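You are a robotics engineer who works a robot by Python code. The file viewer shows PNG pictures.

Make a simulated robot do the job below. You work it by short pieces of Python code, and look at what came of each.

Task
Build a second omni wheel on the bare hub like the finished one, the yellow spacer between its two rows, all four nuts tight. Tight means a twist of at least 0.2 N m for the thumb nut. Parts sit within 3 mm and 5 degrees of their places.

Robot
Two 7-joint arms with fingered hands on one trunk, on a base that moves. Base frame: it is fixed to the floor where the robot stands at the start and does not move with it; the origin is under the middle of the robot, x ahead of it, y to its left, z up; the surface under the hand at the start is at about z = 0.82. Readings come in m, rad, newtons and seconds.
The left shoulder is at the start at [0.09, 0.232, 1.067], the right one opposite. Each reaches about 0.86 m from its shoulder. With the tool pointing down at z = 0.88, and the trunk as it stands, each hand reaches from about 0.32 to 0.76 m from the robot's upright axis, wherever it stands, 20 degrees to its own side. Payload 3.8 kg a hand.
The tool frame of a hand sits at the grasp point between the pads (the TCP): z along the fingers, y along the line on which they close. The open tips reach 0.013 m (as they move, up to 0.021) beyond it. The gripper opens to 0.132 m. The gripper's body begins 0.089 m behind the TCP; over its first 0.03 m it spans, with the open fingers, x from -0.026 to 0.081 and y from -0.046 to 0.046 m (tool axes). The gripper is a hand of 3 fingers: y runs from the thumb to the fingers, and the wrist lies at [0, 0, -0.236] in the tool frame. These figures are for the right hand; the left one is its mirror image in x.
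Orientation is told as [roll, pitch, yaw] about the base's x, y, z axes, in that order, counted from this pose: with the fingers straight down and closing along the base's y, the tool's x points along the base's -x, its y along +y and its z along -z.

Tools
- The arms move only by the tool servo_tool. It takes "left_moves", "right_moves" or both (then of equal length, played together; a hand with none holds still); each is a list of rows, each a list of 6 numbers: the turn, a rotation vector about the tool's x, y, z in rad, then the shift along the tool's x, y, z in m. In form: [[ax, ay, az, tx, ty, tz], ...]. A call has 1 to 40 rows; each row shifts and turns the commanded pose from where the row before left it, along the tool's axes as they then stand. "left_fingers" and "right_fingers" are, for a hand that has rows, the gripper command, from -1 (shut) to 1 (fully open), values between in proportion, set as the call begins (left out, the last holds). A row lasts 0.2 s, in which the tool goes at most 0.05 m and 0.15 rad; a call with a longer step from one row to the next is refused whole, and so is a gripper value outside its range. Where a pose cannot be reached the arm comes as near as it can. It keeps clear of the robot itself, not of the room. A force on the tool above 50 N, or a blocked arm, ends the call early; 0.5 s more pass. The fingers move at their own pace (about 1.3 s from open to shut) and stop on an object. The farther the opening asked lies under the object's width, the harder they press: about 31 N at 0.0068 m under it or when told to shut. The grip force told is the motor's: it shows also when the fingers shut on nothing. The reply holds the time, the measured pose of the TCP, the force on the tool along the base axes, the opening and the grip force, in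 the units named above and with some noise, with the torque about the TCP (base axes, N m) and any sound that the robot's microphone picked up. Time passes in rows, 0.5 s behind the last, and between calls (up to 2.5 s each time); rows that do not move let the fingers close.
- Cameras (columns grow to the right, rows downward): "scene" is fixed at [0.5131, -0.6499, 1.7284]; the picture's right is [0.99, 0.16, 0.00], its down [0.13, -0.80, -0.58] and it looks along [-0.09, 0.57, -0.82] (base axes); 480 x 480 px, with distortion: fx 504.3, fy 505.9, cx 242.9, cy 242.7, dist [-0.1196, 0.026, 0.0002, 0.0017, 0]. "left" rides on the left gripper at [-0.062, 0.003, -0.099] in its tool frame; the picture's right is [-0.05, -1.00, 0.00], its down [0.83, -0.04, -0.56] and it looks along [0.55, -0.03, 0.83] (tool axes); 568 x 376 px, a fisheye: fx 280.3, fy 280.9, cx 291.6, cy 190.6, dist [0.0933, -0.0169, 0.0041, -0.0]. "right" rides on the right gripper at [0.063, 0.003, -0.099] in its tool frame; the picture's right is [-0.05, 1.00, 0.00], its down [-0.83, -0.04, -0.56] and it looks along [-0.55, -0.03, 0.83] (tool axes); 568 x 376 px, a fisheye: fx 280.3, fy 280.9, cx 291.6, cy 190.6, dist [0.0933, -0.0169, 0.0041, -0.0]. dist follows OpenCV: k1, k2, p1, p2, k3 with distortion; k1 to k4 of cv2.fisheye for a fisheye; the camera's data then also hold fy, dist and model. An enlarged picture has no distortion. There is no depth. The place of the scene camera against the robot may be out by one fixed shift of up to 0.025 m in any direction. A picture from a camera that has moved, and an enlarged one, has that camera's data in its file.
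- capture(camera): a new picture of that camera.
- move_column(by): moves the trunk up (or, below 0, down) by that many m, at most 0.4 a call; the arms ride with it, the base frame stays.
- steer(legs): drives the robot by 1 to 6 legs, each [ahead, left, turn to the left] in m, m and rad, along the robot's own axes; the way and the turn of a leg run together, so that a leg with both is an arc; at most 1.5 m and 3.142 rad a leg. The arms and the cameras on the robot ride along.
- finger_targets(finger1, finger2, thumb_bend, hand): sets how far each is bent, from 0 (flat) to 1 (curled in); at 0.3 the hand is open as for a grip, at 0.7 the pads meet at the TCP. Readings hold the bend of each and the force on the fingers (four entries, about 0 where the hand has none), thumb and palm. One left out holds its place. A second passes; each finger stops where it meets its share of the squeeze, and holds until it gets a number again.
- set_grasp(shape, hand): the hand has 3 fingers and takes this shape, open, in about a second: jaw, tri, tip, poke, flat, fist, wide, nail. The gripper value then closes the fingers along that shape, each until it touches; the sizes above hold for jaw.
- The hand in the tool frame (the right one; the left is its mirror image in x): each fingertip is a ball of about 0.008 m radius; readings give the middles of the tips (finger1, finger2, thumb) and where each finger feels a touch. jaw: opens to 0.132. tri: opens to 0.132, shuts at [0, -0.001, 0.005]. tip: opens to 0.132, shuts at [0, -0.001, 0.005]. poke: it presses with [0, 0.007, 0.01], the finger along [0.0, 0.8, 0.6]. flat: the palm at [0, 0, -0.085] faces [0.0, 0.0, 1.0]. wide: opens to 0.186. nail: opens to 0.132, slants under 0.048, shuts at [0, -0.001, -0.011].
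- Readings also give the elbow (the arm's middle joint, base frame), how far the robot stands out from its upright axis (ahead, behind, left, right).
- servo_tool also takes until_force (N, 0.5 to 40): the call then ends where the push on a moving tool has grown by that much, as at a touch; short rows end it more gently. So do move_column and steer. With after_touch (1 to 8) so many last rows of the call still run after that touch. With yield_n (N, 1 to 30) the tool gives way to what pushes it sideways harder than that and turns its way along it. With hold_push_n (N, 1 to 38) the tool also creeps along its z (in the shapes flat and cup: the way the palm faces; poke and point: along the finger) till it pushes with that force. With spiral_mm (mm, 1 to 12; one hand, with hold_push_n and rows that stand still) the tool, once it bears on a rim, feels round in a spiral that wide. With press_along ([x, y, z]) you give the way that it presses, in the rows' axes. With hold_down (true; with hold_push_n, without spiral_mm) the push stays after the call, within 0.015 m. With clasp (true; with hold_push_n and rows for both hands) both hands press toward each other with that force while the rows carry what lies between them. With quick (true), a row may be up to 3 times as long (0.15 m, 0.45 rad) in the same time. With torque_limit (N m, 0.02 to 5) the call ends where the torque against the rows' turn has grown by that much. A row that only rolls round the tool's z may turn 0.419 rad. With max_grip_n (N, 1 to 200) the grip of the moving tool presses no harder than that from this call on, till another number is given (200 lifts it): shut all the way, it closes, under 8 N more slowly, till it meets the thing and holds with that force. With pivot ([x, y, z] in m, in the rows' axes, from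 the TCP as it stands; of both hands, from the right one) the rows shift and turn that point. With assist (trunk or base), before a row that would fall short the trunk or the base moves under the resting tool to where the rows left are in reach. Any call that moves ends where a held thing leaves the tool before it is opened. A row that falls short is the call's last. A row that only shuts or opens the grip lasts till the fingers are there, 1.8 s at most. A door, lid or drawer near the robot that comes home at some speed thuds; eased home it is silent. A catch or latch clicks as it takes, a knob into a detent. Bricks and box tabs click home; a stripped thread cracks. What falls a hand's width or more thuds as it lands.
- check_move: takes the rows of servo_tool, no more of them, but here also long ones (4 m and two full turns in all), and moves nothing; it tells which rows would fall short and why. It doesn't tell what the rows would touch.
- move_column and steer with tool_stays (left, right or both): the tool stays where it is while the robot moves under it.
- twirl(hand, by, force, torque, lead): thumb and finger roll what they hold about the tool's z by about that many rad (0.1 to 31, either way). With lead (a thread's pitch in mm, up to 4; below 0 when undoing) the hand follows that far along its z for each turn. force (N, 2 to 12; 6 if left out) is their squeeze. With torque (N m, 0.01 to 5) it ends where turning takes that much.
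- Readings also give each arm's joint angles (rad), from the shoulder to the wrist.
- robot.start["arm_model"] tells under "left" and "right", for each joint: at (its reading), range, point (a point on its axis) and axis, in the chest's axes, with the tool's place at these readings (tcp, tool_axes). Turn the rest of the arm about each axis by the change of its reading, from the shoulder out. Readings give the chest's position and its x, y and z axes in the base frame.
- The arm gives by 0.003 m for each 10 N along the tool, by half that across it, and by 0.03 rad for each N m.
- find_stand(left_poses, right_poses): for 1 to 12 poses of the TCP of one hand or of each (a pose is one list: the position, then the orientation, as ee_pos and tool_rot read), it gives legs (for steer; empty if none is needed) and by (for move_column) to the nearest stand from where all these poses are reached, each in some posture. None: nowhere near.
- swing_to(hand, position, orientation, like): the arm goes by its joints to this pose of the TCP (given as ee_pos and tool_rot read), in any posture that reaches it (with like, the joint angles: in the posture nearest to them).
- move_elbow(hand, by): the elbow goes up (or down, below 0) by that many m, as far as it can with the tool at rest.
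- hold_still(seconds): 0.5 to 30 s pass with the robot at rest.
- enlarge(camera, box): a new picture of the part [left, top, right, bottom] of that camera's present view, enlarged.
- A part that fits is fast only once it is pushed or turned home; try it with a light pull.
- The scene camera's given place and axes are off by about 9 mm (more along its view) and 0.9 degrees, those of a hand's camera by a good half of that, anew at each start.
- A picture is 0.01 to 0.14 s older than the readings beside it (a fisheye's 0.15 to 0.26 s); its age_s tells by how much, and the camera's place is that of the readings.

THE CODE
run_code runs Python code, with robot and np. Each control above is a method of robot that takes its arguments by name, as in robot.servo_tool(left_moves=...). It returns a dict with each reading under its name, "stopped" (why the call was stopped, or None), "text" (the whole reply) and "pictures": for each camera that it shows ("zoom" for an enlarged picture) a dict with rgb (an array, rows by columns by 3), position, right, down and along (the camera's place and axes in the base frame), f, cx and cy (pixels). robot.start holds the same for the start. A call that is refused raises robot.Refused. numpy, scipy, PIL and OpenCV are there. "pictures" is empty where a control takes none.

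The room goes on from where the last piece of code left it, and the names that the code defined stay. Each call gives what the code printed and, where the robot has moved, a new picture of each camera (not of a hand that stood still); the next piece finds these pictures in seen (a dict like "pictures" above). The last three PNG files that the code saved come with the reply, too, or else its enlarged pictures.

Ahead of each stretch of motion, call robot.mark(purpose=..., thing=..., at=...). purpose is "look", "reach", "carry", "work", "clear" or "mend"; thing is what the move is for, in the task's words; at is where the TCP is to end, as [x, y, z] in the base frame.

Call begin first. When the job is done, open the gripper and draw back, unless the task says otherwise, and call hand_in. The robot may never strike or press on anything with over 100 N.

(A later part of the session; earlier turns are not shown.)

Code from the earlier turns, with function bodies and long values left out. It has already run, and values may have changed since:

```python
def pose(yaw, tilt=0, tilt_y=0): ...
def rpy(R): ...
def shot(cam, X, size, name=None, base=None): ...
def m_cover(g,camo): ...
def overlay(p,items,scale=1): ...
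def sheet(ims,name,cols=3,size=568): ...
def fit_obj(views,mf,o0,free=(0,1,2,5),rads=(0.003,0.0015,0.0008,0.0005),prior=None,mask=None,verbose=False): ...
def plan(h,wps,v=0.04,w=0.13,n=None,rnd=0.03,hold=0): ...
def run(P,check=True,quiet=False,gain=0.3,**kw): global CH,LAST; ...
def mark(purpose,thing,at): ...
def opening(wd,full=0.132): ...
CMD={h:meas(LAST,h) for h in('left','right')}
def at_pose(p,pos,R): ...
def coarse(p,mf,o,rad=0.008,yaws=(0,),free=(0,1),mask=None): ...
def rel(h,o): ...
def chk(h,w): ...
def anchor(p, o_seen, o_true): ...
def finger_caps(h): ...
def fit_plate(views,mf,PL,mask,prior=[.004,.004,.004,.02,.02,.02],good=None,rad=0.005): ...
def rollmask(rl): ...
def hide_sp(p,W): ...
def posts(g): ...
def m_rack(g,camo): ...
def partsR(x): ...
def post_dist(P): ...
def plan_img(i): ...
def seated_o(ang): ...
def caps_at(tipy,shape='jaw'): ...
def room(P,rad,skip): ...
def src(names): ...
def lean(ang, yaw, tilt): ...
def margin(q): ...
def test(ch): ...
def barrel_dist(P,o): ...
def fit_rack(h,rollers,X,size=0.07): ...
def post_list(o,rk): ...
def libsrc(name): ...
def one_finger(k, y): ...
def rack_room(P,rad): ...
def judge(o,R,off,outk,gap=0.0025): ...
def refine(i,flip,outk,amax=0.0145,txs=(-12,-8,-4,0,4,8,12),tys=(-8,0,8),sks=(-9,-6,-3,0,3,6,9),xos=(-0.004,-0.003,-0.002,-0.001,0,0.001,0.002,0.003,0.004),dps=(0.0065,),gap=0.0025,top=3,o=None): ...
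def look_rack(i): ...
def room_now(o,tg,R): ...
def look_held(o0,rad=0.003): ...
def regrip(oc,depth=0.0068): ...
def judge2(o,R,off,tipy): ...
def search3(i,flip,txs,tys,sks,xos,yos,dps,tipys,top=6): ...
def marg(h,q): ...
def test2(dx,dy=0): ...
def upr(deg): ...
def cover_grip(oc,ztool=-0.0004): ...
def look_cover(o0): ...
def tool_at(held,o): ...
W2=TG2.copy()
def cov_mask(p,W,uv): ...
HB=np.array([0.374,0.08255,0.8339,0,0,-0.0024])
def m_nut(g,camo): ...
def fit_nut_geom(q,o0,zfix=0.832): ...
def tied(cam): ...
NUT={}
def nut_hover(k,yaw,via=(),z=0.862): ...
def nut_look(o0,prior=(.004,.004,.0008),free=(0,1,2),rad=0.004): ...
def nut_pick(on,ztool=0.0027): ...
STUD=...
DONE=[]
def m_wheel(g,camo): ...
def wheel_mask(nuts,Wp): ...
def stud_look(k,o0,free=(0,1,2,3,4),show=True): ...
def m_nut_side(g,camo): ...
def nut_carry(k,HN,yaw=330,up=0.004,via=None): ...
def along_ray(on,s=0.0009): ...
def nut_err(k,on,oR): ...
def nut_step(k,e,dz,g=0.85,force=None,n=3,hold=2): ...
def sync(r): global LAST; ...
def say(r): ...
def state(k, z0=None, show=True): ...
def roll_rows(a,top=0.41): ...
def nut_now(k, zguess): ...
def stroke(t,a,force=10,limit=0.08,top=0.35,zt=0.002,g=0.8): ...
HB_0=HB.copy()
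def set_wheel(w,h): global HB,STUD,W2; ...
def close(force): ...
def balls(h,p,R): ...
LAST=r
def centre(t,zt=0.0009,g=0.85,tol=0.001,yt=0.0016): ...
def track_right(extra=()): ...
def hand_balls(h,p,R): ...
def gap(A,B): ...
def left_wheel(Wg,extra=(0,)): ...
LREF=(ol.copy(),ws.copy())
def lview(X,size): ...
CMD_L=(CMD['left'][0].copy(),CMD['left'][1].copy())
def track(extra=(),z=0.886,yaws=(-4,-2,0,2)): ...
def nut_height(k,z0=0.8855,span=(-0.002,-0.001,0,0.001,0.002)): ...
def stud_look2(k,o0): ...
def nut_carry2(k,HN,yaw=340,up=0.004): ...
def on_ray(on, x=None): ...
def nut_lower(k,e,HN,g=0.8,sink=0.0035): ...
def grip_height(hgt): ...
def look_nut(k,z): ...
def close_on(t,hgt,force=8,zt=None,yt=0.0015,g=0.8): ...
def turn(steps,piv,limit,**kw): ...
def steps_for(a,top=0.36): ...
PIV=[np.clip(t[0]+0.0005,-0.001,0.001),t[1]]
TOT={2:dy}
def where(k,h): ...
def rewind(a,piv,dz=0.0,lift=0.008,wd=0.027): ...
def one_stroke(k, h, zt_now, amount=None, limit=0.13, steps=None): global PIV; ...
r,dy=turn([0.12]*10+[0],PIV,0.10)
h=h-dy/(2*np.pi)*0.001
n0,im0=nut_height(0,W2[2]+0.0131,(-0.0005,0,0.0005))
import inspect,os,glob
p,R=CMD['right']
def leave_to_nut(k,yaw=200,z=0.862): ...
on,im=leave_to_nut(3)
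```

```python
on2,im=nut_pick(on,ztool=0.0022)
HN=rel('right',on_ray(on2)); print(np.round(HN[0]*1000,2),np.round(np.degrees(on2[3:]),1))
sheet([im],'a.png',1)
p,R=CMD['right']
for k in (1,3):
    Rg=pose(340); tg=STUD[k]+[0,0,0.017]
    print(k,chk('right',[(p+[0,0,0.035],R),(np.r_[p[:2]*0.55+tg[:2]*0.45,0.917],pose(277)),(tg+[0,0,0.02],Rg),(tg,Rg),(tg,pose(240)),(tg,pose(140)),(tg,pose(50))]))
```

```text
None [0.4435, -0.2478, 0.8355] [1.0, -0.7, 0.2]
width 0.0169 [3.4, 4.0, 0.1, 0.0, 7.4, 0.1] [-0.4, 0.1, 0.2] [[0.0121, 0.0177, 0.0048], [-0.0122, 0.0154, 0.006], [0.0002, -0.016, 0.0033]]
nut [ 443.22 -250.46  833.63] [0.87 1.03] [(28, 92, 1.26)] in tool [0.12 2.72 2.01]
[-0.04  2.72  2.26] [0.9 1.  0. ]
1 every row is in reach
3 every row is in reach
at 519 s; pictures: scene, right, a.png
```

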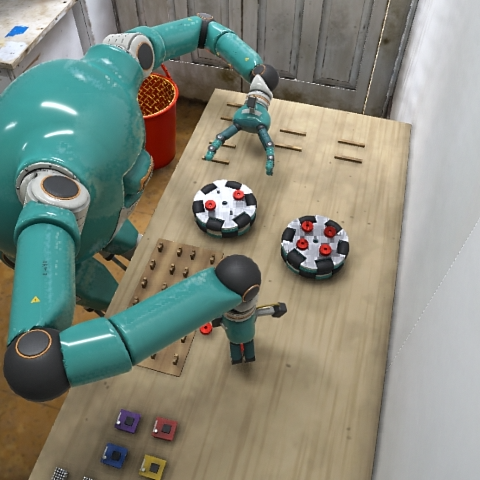

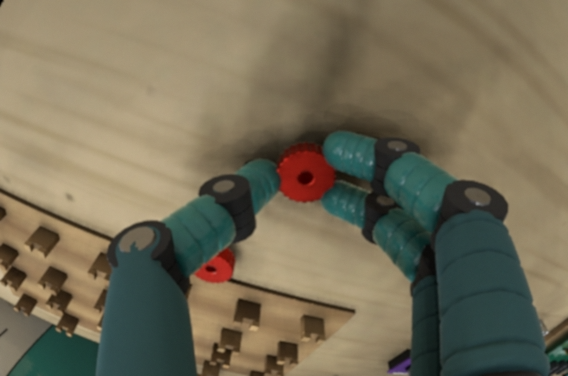

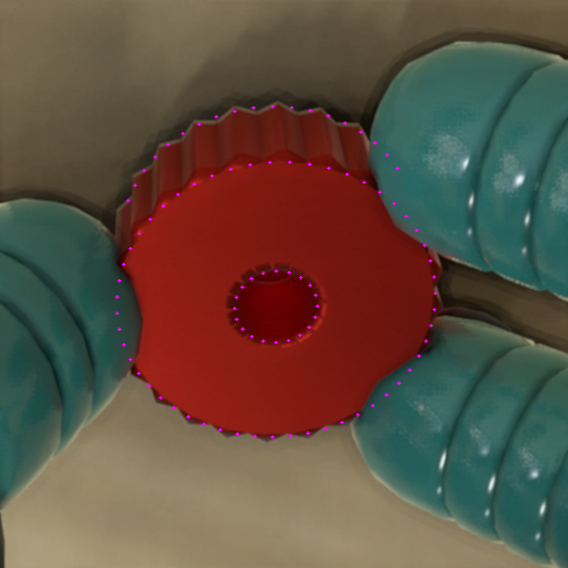

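```python
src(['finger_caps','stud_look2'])
for a,b,rr in finger_caps('right'): print(np.round(a*1000,1),np.round(b*1000,1),rr)
print(np.linalg.norm(STUD[1]-STUD[0]),np.linalg.norm(STUD[1]-STUD[2]))
L=hand_balls('left',*CMD['left'])
for k in (1,3):
    print(k,[round(gap(hand_balls('right',STUD[k]+[0,0,0.007],pose(y)),L)*1000) for y in range(0,360,30)])
```

```text
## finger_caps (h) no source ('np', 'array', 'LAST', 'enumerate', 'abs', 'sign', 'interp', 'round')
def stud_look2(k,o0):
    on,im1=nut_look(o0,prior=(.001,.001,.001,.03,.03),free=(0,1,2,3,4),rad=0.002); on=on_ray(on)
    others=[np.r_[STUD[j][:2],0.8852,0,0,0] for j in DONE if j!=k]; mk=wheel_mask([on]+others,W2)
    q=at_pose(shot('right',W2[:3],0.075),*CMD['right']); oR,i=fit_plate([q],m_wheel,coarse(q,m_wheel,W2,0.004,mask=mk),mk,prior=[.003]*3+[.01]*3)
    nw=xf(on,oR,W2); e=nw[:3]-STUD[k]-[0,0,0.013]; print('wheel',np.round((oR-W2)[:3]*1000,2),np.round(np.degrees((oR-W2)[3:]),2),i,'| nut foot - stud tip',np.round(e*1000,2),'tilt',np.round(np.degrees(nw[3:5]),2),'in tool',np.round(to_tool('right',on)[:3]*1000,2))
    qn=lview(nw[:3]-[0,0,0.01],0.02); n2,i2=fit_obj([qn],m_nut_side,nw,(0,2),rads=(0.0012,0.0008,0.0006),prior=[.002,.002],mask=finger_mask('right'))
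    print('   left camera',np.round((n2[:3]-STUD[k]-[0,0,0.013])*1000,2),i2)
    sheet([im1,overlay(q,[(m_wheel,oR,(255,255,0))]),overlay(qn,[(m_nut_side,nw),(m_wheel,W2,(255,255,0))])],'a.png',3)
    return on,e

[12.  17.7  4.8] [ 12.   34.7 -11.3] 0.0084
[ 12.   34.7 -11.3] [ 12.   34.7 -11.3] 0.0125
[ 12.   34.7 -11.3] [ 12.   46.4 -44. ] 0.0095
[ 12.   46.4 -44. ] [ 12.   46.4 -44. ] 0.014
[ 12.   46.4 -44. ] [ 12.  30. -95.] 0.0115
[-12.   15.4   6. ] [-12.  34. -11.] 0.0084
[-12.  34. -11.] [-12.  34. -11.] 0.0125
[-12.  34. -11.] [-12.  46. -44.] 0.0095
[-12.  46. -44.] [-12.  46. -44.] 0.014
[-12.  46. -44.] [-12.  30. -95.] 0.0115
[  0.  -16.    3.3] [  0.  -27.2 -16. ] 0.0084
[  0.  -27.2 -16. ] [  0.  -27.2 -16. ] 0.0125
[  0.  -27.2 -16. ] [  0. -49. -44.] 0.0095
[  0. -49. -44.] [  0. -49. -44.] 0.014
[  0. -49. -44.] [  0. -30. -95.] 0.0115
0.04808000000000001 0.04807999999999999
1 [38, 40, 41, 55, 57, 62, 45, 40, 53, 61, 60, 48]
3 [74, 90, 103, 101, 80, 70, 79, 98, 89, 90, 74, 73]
at 519 s; pictures: none, as the robot has not moved
```

```python
ims=[]
for k in (0,2):
    for rep in range(2):
        n,im=nut_height(k,W2[2]+0.0129,(-0.0005,0,0.0005))
    ims.append(im)
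ims+= [overlay(lview(np.r_[STUD[k][:2],W2[2]+0.003],0.012),[]) for k in (0,2)]
sheet(ims,'a.png',2)
```

```text
nut 0 top over cover 12.91 off stud [-0.13  0.01] 91
nut 0 top over cover 12.9 off stud [-0.12  0.01] 91
nut 2 top over cover 12.73 off stud [-0.01  0.01] 91
nut 2 top over cover 12.75 off stud [0.02 0.  ] 93
at 519 s; pictures: a.png
```

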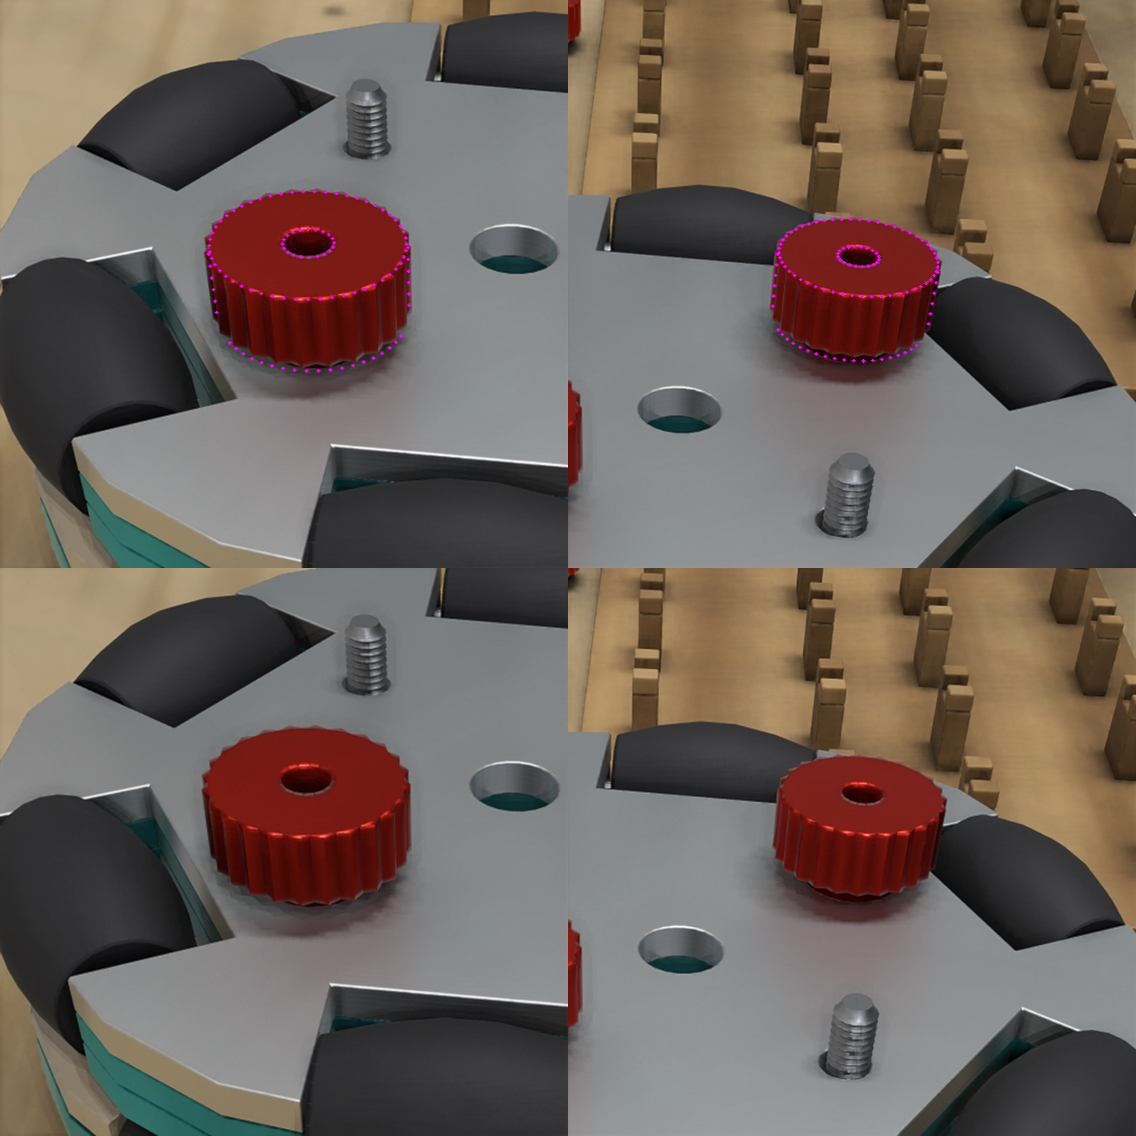

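```python
on,e=nut_carry2(1,HN,340)
print(LAST['right_joint angles'])
```

```text
right t=523.8 stop=None pos=[0.3451 0.0943 0.9014] rot=[  0.2   0.1 -20.5] F=[0.0, -0.2, -0.3] T=[-0.03, 0.0, -0.01] w=0.0162 grip=7.6
   q=[2.094, 0.714, -1.14, 2.169, -1.374, 1.66, -2.423] tips=[[0.0121, 0.0177, 0.0048], [-0.0119, 0.0162, 0.0047], [0.0002, -0.016, 0.0033]] ff=[3.2, 4.5, 0.0, 0.0, 7.6, 0.0]
   right joints allow a turn about the tool's z of: [5.76, -0.524]
   rows 23 err mm [-0.4  1.5  0.9] deg [ 0.25  0.03 -0.45]
nut [346.12  95.8  898.26] [1.45 2.02] [(28, 92, 1.15)] in tool [0.18 2.68 2.54]
wheel [ 0.9  -2.08 -0.57] [-0.02  0.68  0.43] [(140, 394, 0.37)] | nut foot - stud tip [-0.89  2.37  4.6 ] tilt [0.86 1.68] in tool [0.01 2.68 2.81]
   left camera [-0.07  2.37  4.86] [(3, 104, 1.24)]
[2.094, 0.714, -1.14, 2.169, -1.374, 1.66, -2.423]
at 524 s; pictures: scene, right, a.png
```

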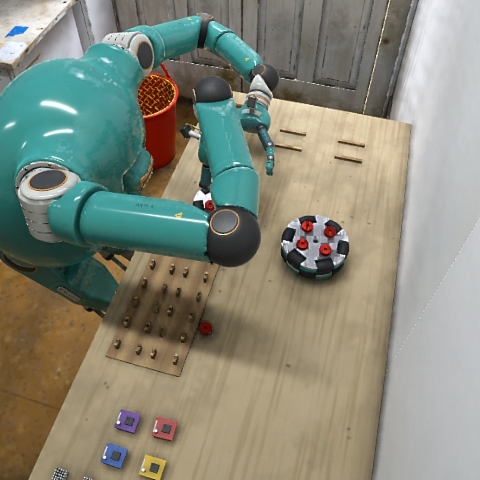

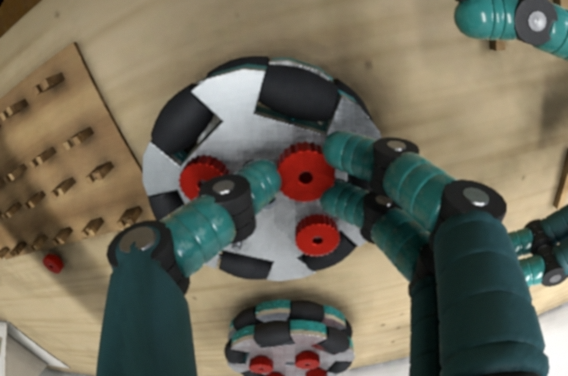

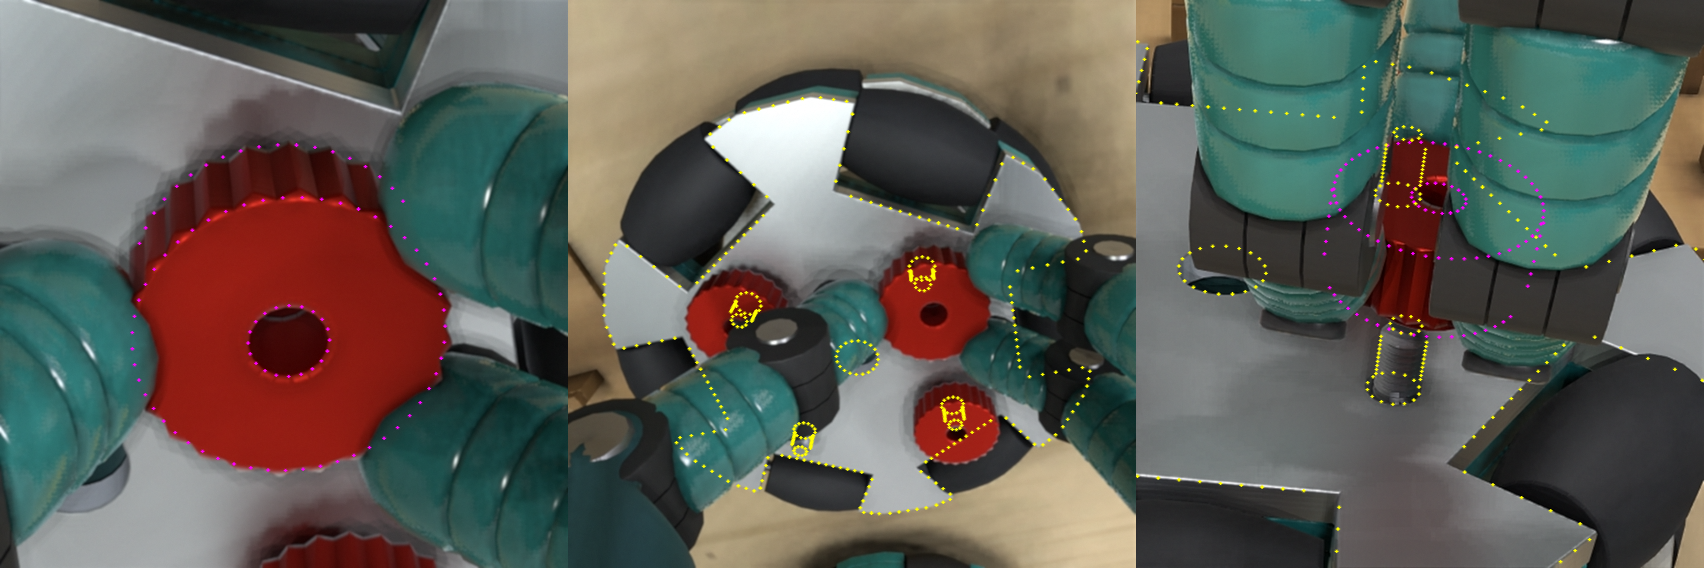

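```python
on,e=nut_lower(1,e+[0.0002,0,0],HN,sink=0.0048)
```

```text
stopped in row 10 (right hand): the force on the tool changed by as much as was asked; the commanded pose now lies on the row's line, as far along as the tool got t 526.3 [0.3462, 0.0915, 0.8921] [  0.4   0.1 -20.4] F [0.4, 0.2, 0.8] T [0.0, 0.0, -0.01] q7 -2.426 [3.7, 4.6, 0.0, 0.1, 7.6, 0.1] [[0.0116, 0.0166, 0.0055], [-0.0119, 0.0162, 0.0047], [0.0004, -0.0161, 0.0052]]
[0.82, 0.02, 3.08]
nut [346.98  93.84 889.35] [-0.21  0.45] [(23, 92, 1.3)] in tool [0.08 2.45 2.77]
wheel [ 0.18 -1.51  0.65] [-0.07  0.37  0.1 ] [(156, 394, 0.36)] | nut foot - stud tip [ 0.54 -0.06 -5.63] tilt [-0.5   0.21] in tool [-0.06  2.45  3.01]
   left camera [ 0.05 -0.06 -6.38] [(5, 104, 0.59)]
at 526 s; pictures: scene, right, a.png
```

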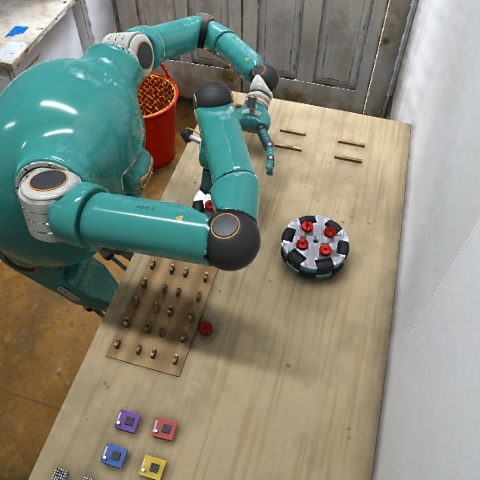

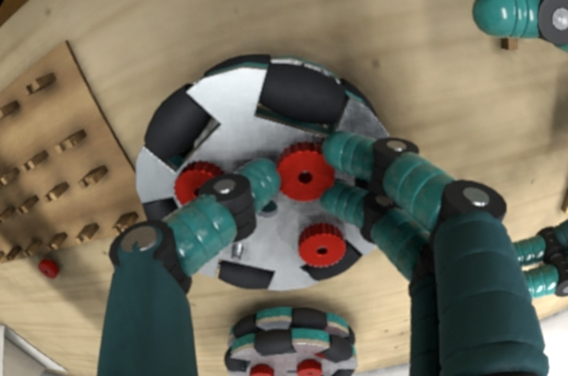

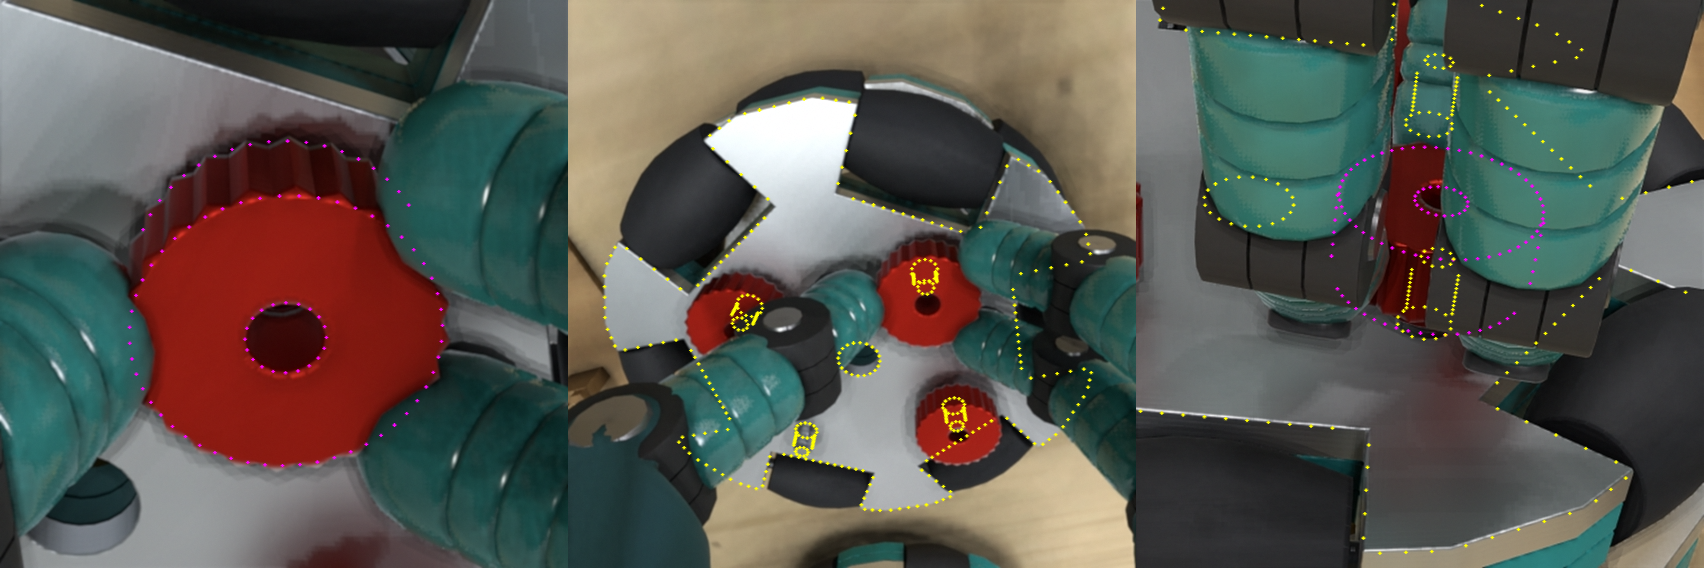

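```python
PIV=[0.0004,0.0023]
r,dy=turn([0]+steps_for(2.72-LAST['right_joint angles'][6],0.32)+[0],PIV,0.13,hold_push_n=1.5); TOT[1]=dy
n,im=nut_height(1,W2[2]+0.0162,(-0.001,0,0.001))
t,hgt,ims=nut_now(1,W2[2]+0.0162)
sheet([im]+ims+[track([1],z=0.888)],'a.png',2)
```

```text
None t 530.4 [0.3499, 0.0925, 0.8908] [ 0.1 -0.3 44.5] F [0.8, -0.1, 2.1] T [-0.02, 0.0, -0.01] q7 2.663 [4.0, 4.5, 0.0, 0.0, 7.5, 0.0] [[0.0116, 0.0166, 0.0055], [-0.0119, 0.0162, 0.0047], [0.0004, -0.0161, 0.0052]]
turned 5.15 of 5.15 []
nut 1 top over cover 16.15 off stud [ 0.14 -0.01] 56
nut in tool [0.44 2.36 1.81] top over cover 16.59 off stud [1.85 1.48] 68 cover yaw -3.89 [(142, 274, 0.38)]
wheel moved in all, mm [ -8.3 -15.4] deg -10.88 cover on hub [ 0.28 -0.16] -0.27 [(121, 274, 0.38)] [(27, 120, 0.2)]
at 530 s; pictures: scene, right, a.png
```

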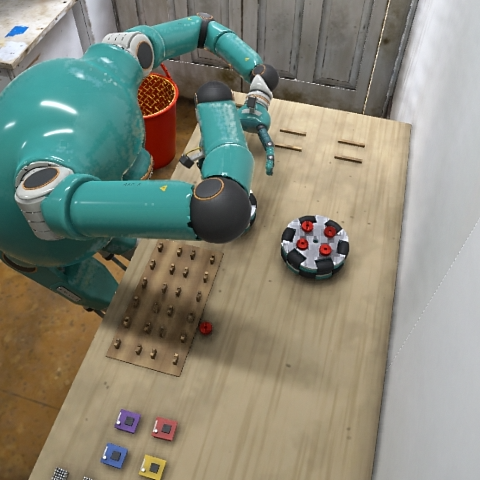

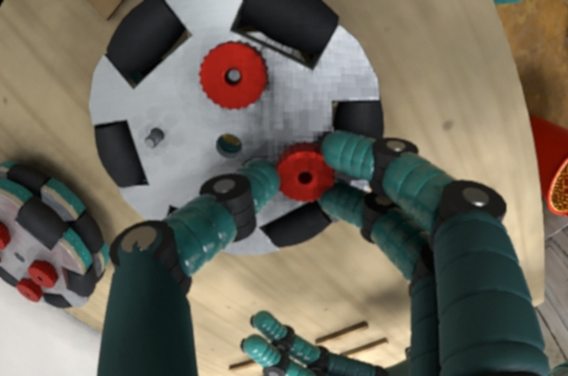

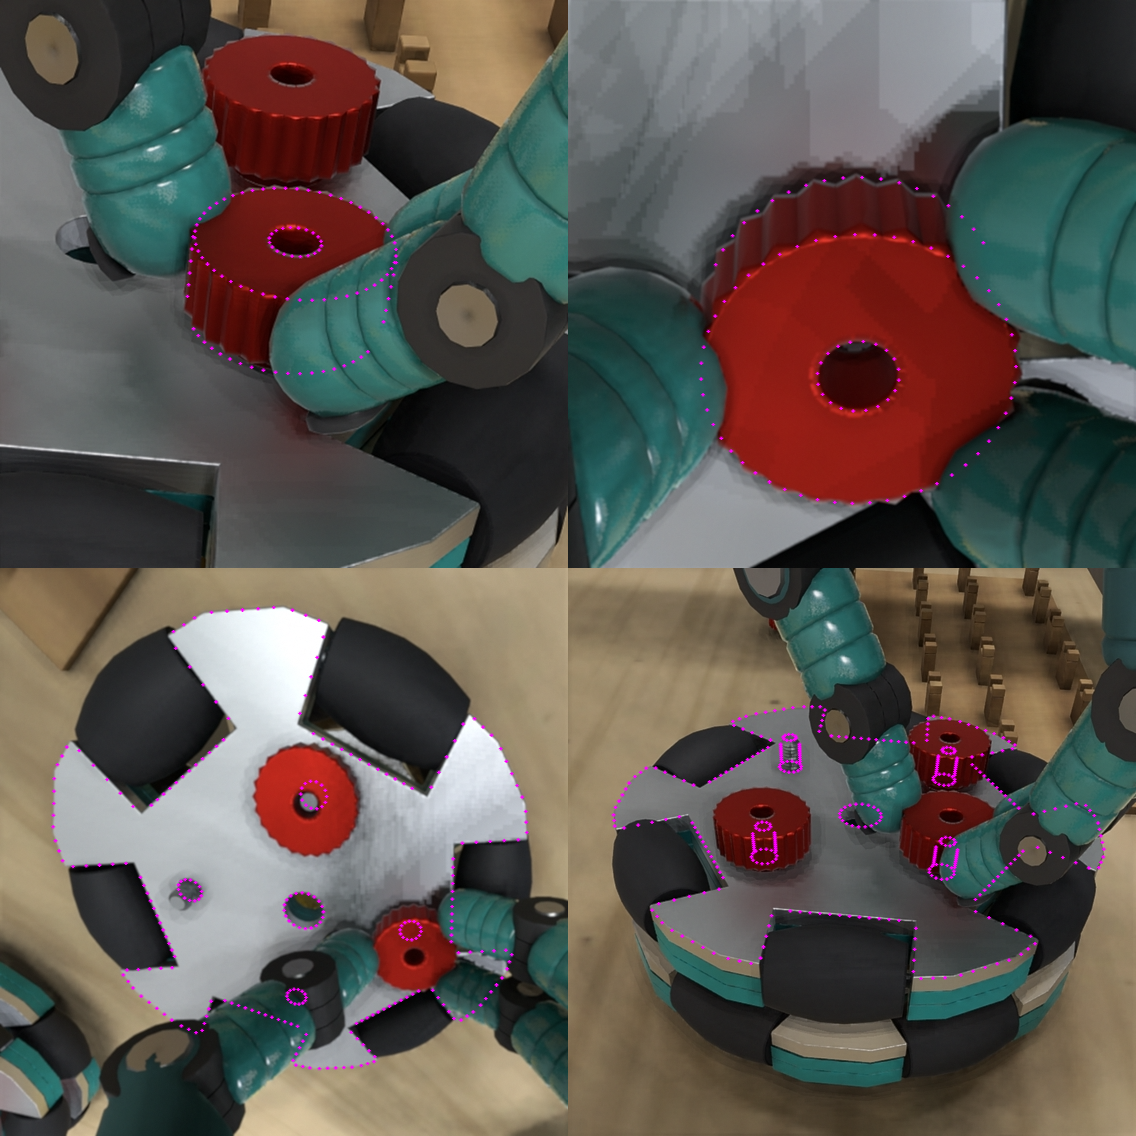

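```python
def one_stroke(k,h,zt_now,amount=None,limit=0.13,steps=None,wd=0.026):
    global PIV
    a=(LAST['right_joint angles'][6]+2.72) if amount is None else amount
    r=rewind(a,PIV,dz=zt_now-grip_height(h)-0.0005,wd=wd)
    if r['stopped'] or abs(r['right_contact_force'][2])>5: raise RuntimeError('contact after the rewind')
    t=where(k,h); close_on(t,h); t=where(k,h); PIV=[np.clip(t[0]+0.0005,-0.001,0.001),t[1]]
    r,dy=turn(steps or steps_for(2.72-LAST['right_joint angles'][6])+[0],PIV,limit); TOT[k]+=dy
    h2=h-dy/(2*np.pi)*0.001; n,im=nut_height(k,W2[2]+h2,(-0.0005,0,0.0005)); print('  reckoned',round(h2*1000,2))
    return r,h2,t[2]+(h-h2)*0.6,im
h=0.01615; zt=0.0022
r,h,zt,im=one_stroke(1,h,zt)
sheet([im,track([1],z=0.8875)],'a.png',2)
```

```text
None t 535.1 [0.3461, 0.0903, 0.8907] [ 0.5  0.1 -6.9] F [-0.7, -0.4, 0.0] T [0.02, 0.0, -0.05] q7 -2.656 [0.0, 0.0, 0.0, 0.1, 0.1, 0.1] [[0.0122, 0.0226, 0.0047], [-0.0118, 0.0211, 0.0049], [0.0006, -0.0233, 0.0037]]
  nut in tool [-0.11  3.42  0.99] off stud [0.19 0.07] [(123, 274, 0.38)] [(38, 92, 1.49)]
None t 536.2 [0.3475, 0.0918, 0.8905] [ 0.5  0.1 -7. ] F [0.9, 0.1, 0.4] T [0.02, 0.01, 0.02] q7 -2.656 [2.2, 2.7, 0.1, 0.0, 5.3, 0.0] [[0.0123, 0.0176, 0.0036], [-0.0124, 0.015, 0.0048], [0.0007, -0.018, 0.0033]]
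  nut in tool [0.35 1.67 1.3 ] off stud [ 0.29 -0.01] [(109, 274, 0.31)] [(28, 92, 1.4)]
None t 539.9 [0.3484, 0.0935, 0.8899] [ 0.4 -0.1 45.3] F [0.5, -1.7, -0.6] T [0.02, 0.01, 0.03] q7 2.639 [3.3, 3.1, 0.0, 0.0, 6.2, 0.1] [[0.0125, 0.0173, 0.005], [-0.0124, 0.015, 0.0048], [0.0002, -0.0187, 0.0031]]
turned 5.37 of 5.38 []
nut 1 top over cover 14.19 off stud [-0.23 -0.  ] 58
  reckoned 15.3
wheel moved in all, mm [ -9.  -12.7] deg -10.15 cover on hub [ 0.2  -0.79] -1.31 [(75, 274, 0.81)] [(30, 120, 0.12)]
at 540 s; pictures: scene, right, a.png
```

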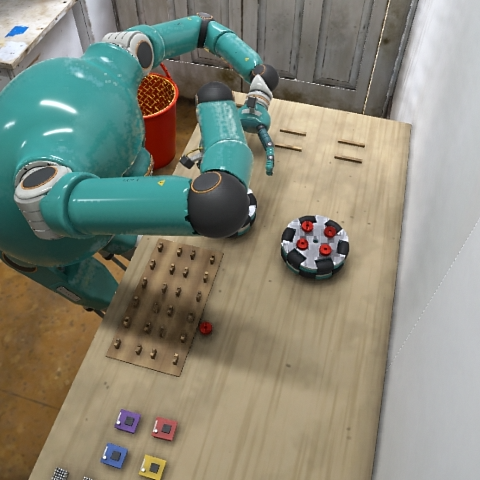

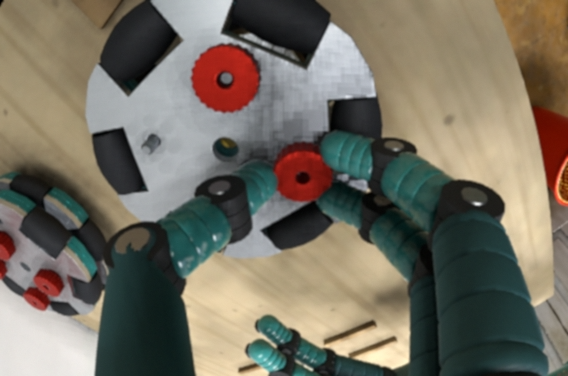

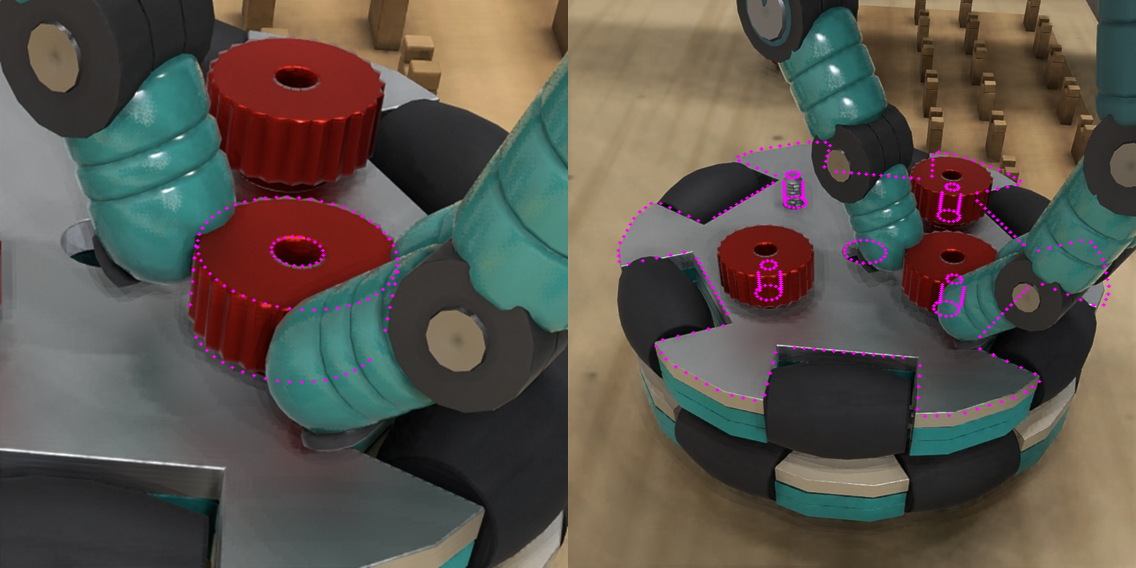

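```python
im1=track([1],z=0.8875); im1=track([1],z=0.8875)
n,im=nut_height(1,W2[2]+0.0153,(-0.001,-0.0005,0,0.0005))
n0,im0=nut_height(0,W2[2]+0.0129,(-0.0005,0,0.0005))
t=where(1,h); print(zt,h)
sheet([im,im1],'a.png',2)
```

```text
wheel moved in all, mm [ -9.  -12.6] deg -10.13 cover on hub [ 0.13 -0.8 ] -1.39 [(82, 274, 0.71)] [(28, 120, 0.12)]
wheel moved in all, mm [ -9.  -12.7] deg -10.11 cover on hub [ 0.22 -0.83] -1.32 [(83, 274, 0.73)] [(29, 120, 0.14)]
nut 1 top over cover 15.08 off stud [ 0.31 -0.01] 38
nut 0 top over cover 13.27 off stud [ 0.32 -0.01] 89
  nut in tool [0.56 1.41 1.75] off stud [0.58 0.06] [(159, 274, 0.32)] [(39, 92, 0.97)]
0.0018147973986601604 0.01529514930809981
at 540 s; pictures: a.png
```

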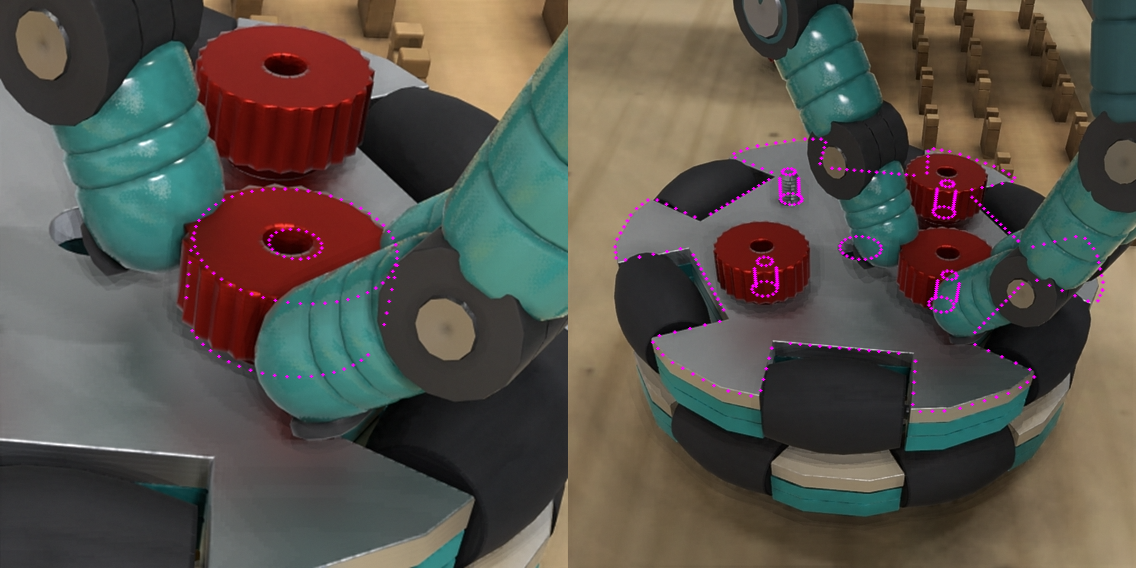

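```python
def set_from_cover(w):
    hb=HB.copy(); hb[:2]=w[:2]-[0.00029,-0.00011]; hb[5]=w[5]-np.radians(90-0.22); set_wheel(w,hb)
def track(extra=(),z=0.886,span=(-0.002,0,0.002),yaws=(-2,0,2)):
    nuts=[np.r_[STUD[j][:2],0.885 if j in DONE else z,0,0,0] for j in set(list(DONE)+list(extra))]; mk=wheel_mask(nuts,W2); q=lview(W2[:3],0.078); best=None
    starts=[coarse(q,m_cover,W2,0.004,yaws,mask=mk)]+[W2+[dx,dy,0,0,0,0] for dx in span for dy in span]
    for s in starts:
        w,i=fit_obj([q],m_cover,s,(0,1,5),rads=(0.0015,0.001,0.0006,0.0004),mask=mk)
        if best is None or i[0][0]>best[1][0][0]: best=(w,i)
    w,i=best; set_from_cover(w); print('wheel moved in all, mm',np.round((HB-HB_0)[:2]*1000,1),'deg',round(np.degrees((HB-HB_0)[5]),2),i)
    return overlay(q,[(m_wheel,W2)])
im1=track([1],z=0.8875)
n,im=nut_height(1,W2[2]+0.0153,(-0.001,-0.0005,0,0.0005))
n0,im0=nut_height(0,W2[2]+0.0129,(-0.0005,0,0.0005))
sheet([im,im1],'a.png',2)
```

```text
wheel moved in all, mm [ -9.2 -13.3] deg -11.32 [(85, 274, 0.71)]
nut 1 top over cover 15.1 off stud [ 0.48 -0.01] 55
nut 0 top over cover 12.6 off stud [ 0.16 -0.02] 86
at 540 s; pictures: a.png
```

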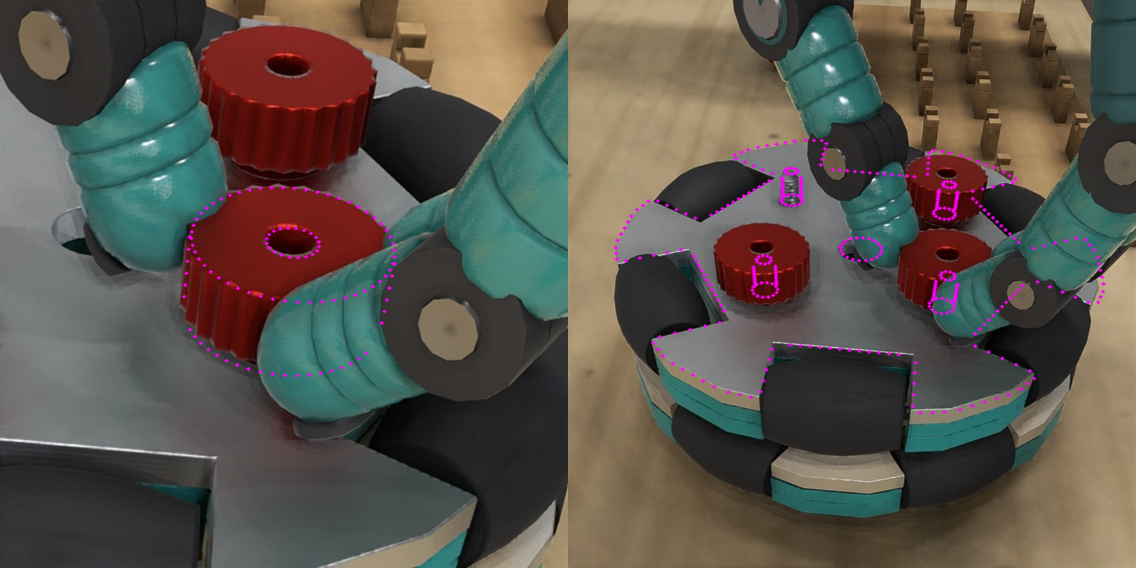

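```python
print(LAST['left_ee_pos'],LAST['left_tool_rot'],CMD_L[0],rpy(CMD_L[1]),LAST['chest position'],LAST['left_joint angles'])
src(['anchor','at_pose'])
nuts=[np.r_[STUD[j][:2],0.885 if j in DONE else 0.8875,0,0,0] for j in (0,1,2)]; mk=wheel_mask(nuts,W2); q=lview(W2[:3],0.078)
w,i=fit_obj([q],m_cover,W2,(0,1,2,5),rads=(0.0015,0.001,0.0006,0.0004),mask=mk); print(np.round((w-W2)[:3]*1000,2),np.round(np.degrees((w-W2)[3:]),2),i)
w,i=fit_obj([q],m_cover,W2,(0,1,2,3,4,5),rads=(0.0015,0.001,0.0006,0.0004),mask=mk); print(np.round((w-W2)[:3]*1000,2),np.round(np.degrees((w-W2)[3:]),2),i)
q2=at_pose(shot('right',W2[:3],0.08),*CMD['right']); oc,i=fit_plate([q2],m_cover,W2,mk,prior=[.005]*3+[.03,.03,.05]); print(np.round((oc-W2)[:3]*1000,2),np.round(np.degrees((oc-W2)[3:]),2),i)
sheet([overlay(q,[(m_cover,w)]),overlay(q2,[(m_cover,oc)])],'a.png',2)
```

```text
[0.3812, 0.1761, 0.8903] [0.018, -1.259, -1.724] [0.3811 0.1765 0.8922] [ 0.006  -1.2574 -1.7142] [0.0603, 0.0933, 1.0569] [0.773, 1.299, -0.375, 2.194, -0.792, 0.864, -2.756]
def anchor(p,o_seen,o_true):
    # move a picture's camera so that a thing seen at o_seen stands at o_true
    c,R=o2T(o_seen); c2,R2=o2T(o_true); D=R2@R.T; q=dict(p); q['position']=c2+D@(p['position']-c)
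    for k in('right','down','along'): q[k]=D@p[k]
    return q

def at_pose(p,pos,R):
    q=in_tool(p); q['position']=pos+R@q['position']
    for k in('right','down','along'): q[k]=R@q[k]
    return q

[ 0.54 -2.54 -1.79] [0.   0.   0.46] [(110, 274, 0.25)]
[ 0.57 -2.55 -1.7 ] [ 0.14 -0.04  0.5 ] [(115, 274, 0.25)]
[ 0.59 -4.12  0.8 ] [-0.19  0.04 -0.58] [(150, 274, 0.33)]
at 540 s; pictures: a.png
```

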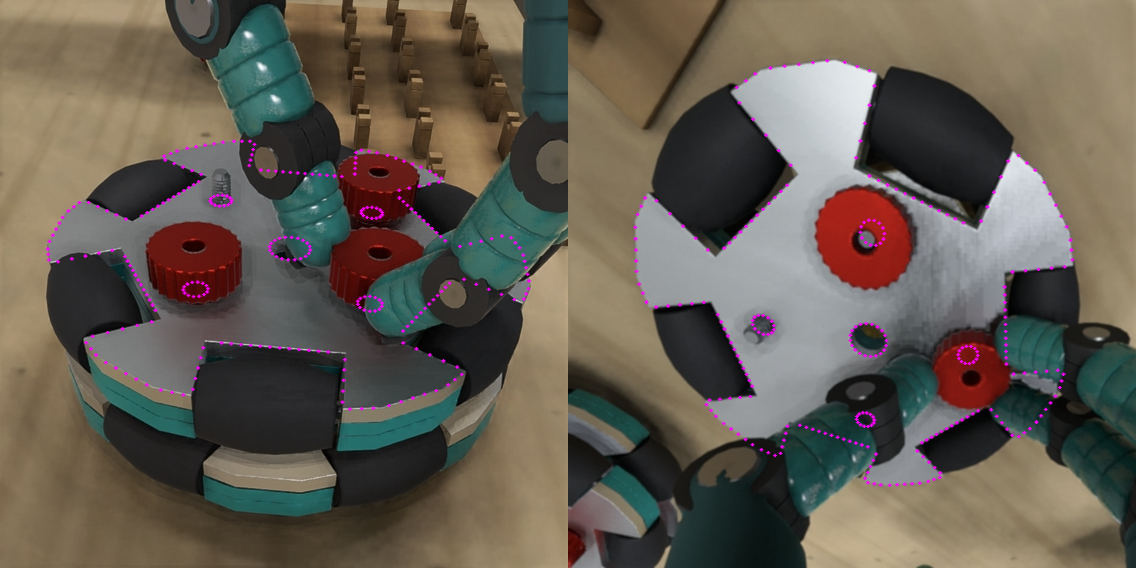

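```python
LDZ=0.0
def lview(X,size):
    q=anchor(at_pose(shot('left',X,size),*CMD_L),*LREF); q['position']=q['position']+[0,0,LDZ]; return q
def track(extra=(),z=0.886,yaws=(-2,0,2)):
    global LDZ
    nuts=[np.r_[STUD[j][:2],0.885 if j in DONE else z,0,0,0] for j in set(list(DONE)+list(extra))]; mk=wheel_mask(nuts,W2); q=lview(W2[:3],0.078); best=None
    for s in [coarse(q,m_cover,W2,0.004,yaws,mask=mk),W2]:
        w,i=fit_obj([q],m_cover,s,(0,1,2,5),rads=(0.0015,0.001,0.0006,0.0004),mask=mk)
        if best is None or i[0][0]>best[1][0][0]: best=(w,i)
    w,i=best; im=overlay(q,[(m_wheel,w)]); LDZ-=w[2]-W2[2]; w=w.copy(); w[2]=W2[2]; set_from_cover(w)
    print('wheel moved in all, mm',np.round((HB-HB_0)[:2]*1000,1),'deg',round(np.degrees((HB-HB_0)[5]),2),'camera dz',round(LDZ*1000,2),i)
    return im
track([1],z=0.8875); n,im=nut_height(1,W2[2]+0.0153,(-0.0005,0,0.0005))
r,h,zt,im=one_stroke(1,h,zt)
im1=track([1],z=0.8865); n,im=nut_height(1,W2[2]+h,(-0.0005,0,0.0005))
sheet([im,im1],'a.png',2)
```

```text
wheel moved in all, mm [ -8.6 -15.9] deg -10.85 camera dz 1.79 [(112, 274, 0.25)]
nut 1 top over cover 15.39 off stud [-0.11  0.01] 60
None t 544.6 [0.3467, 0.0925, 0.8899] [ 0.3  0.1 -7.7] F [0.8, 0.1, 0.4] T [-0.02, 0.02, 0.03] q7 -2.637 [0.0, 0.1, 0.0, 0.0, 0.0, 0.0] [[0.0117, 0.0209, 0.0056], [-0.0118, 0.02, 0.0055], [-0.0002, -0.0212, 0.0038]]
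  nut in tool [-0.52  0.54  2.55] off stud [0.23 0.07] [(118, 274, 0.34)] [(30, 92, 1.37)]
None t 545.7 [0.3464, 0.0926, 0.8885] [ 0.3  0.1 -7.7] F [0.2, 0.1, -0.8] T [0.04, 0.04, 0.02] q7 -2.637 [2.8, 1.9, 0.0, 0.0, 4.8, 0.0] [[0.0119, 0.0173, 0.0052], [-0.0118, 0.016, 0.0037], [0.0002, -0.0184, 0.0037]]
  nut in tool [0.22 1.84 0.51] off stud [0.24 0.06] [(116, 274, 0.29)] [(31, 92, 1.5)]
None t 549.8 [0.3473, 0.0929, 0.8893] [ 0.1 -0.3 45.4] F [-0.1, -0.1, -1.6] T [0.0, 0.0, 0.03] q7 2.656 [4.0, 2.6, 0.1, 0.0, 4.7, 0.0] [[0.0119, 0.0173, 0.0052], [-0.0116, 0.0159, 0.0045], [0.0, -0.0168, 0.0023]]
turned 5.36 of 5.36 []
nut 1 top over cover 15.09 off stud [0.23 0.  ] 32
  reckoned 14.44
wheel moved in all, mm [ -8.6 -16. ] deg -10.82 camera dz 0.39 [(141, 274, 0.29)]
nut 1 top over cover 14.48 off stud [-0.17  0.  ] 59
at 550 s; pictures: scene, a.png
```

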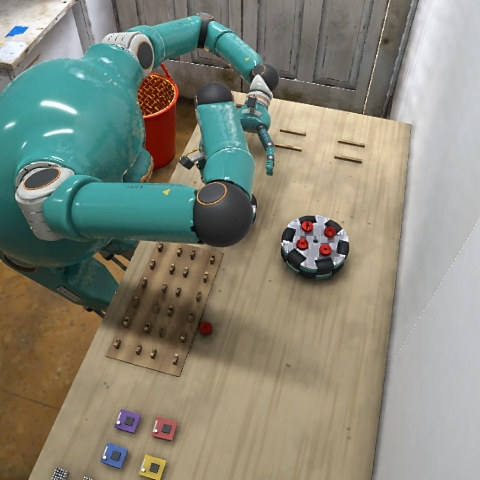

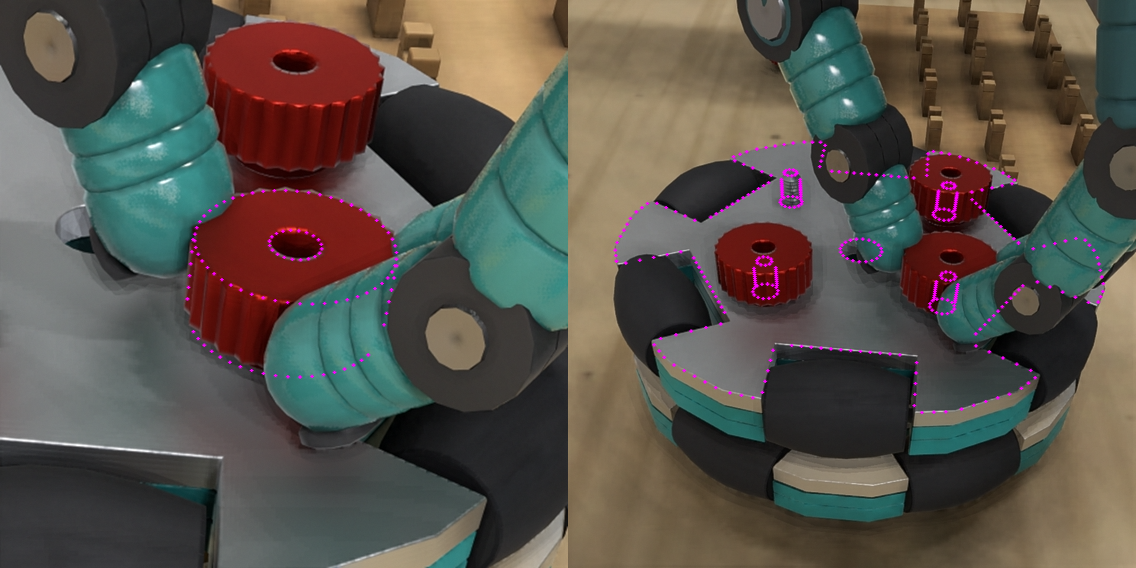

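```python
r,h,zt,im=one_stroke(1,h,zt+0.0005)
im1=track([1],z=0.8858); n,im=nut_height(1,W2[2]+h,(-0.0005,0,0.0005)); print(TOT)
sheet([im,im1],'a.png',2)
```

```text
None t 555.1 [0.3471, 0.0927, 0.8904] [ 0.4  0.  -6.6] F [0.3, -0.1, 0.8] T [0.02, -0.02, -0.03] q7 -2.656 [0.0, 0.1, 0.0, 0.0, 0.0, 0.0] [[0.0118, 0.02, 0.0051], [-0.0128, 0.0208, 0.0051], [0.0001, -0.0219, 0.0041]]
  nut in tool [-0.    1.57  4.03] off stud [0.27 0.08] [(119, 274, 0.34)] [(37, 92, 1.47)]
None t 556.2 [0.3473, 0.0927, 0.8874] [ 0.4  0.  -6.6] F [0.5, -0.2, 0.1] T [0.0, 0.0, 0.05] q7 -2.656 [2.7, 2.4, 0.0, 0.1, 5.3, 0.0] [[0.0127, 0.0169, 0.005], [-0.012, 0.0158, 0.0051], [-0.0006, -0.0185, 0.0028]]
  nut in tool [0.07 1.43 0.78] off stud [0.27 0.05] [(115, 274, 0.34)] [(32, 92, 1.59)]
None t 559.9 [0.347, 0.0934, 0.8865] [ 0.2 -0.2 45.4] F [1.3, 0.7, 0.6] T [-0.02, -0.02, 0.0] q7 2.655 [4.0, 3.5, 0.0, 0.0, 6.3, 0.0] [[0.0117, 0.0158, 0.0052], [-0.0116, 0.0154, 0.0044], [-0.0003, -0.0185, 0.0046]]
turned 5.38 of 5.38 []
nut 1 top over cover 15.4 off stud [0.73 2.98] 67
  reckoned 13.59
wheel moved in all, mm [ -8.6 -16. ] deg -10.76 camera dz 0.39 [(129, 274, 0.28)]
nut 1 top over cover 15.63 off stud [0.86 3.36] 63
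{2: np.float64(26.63792653589793), 1: np.float64(21.252741228718342)}
at 560 s; pictures: scene, a.png
```

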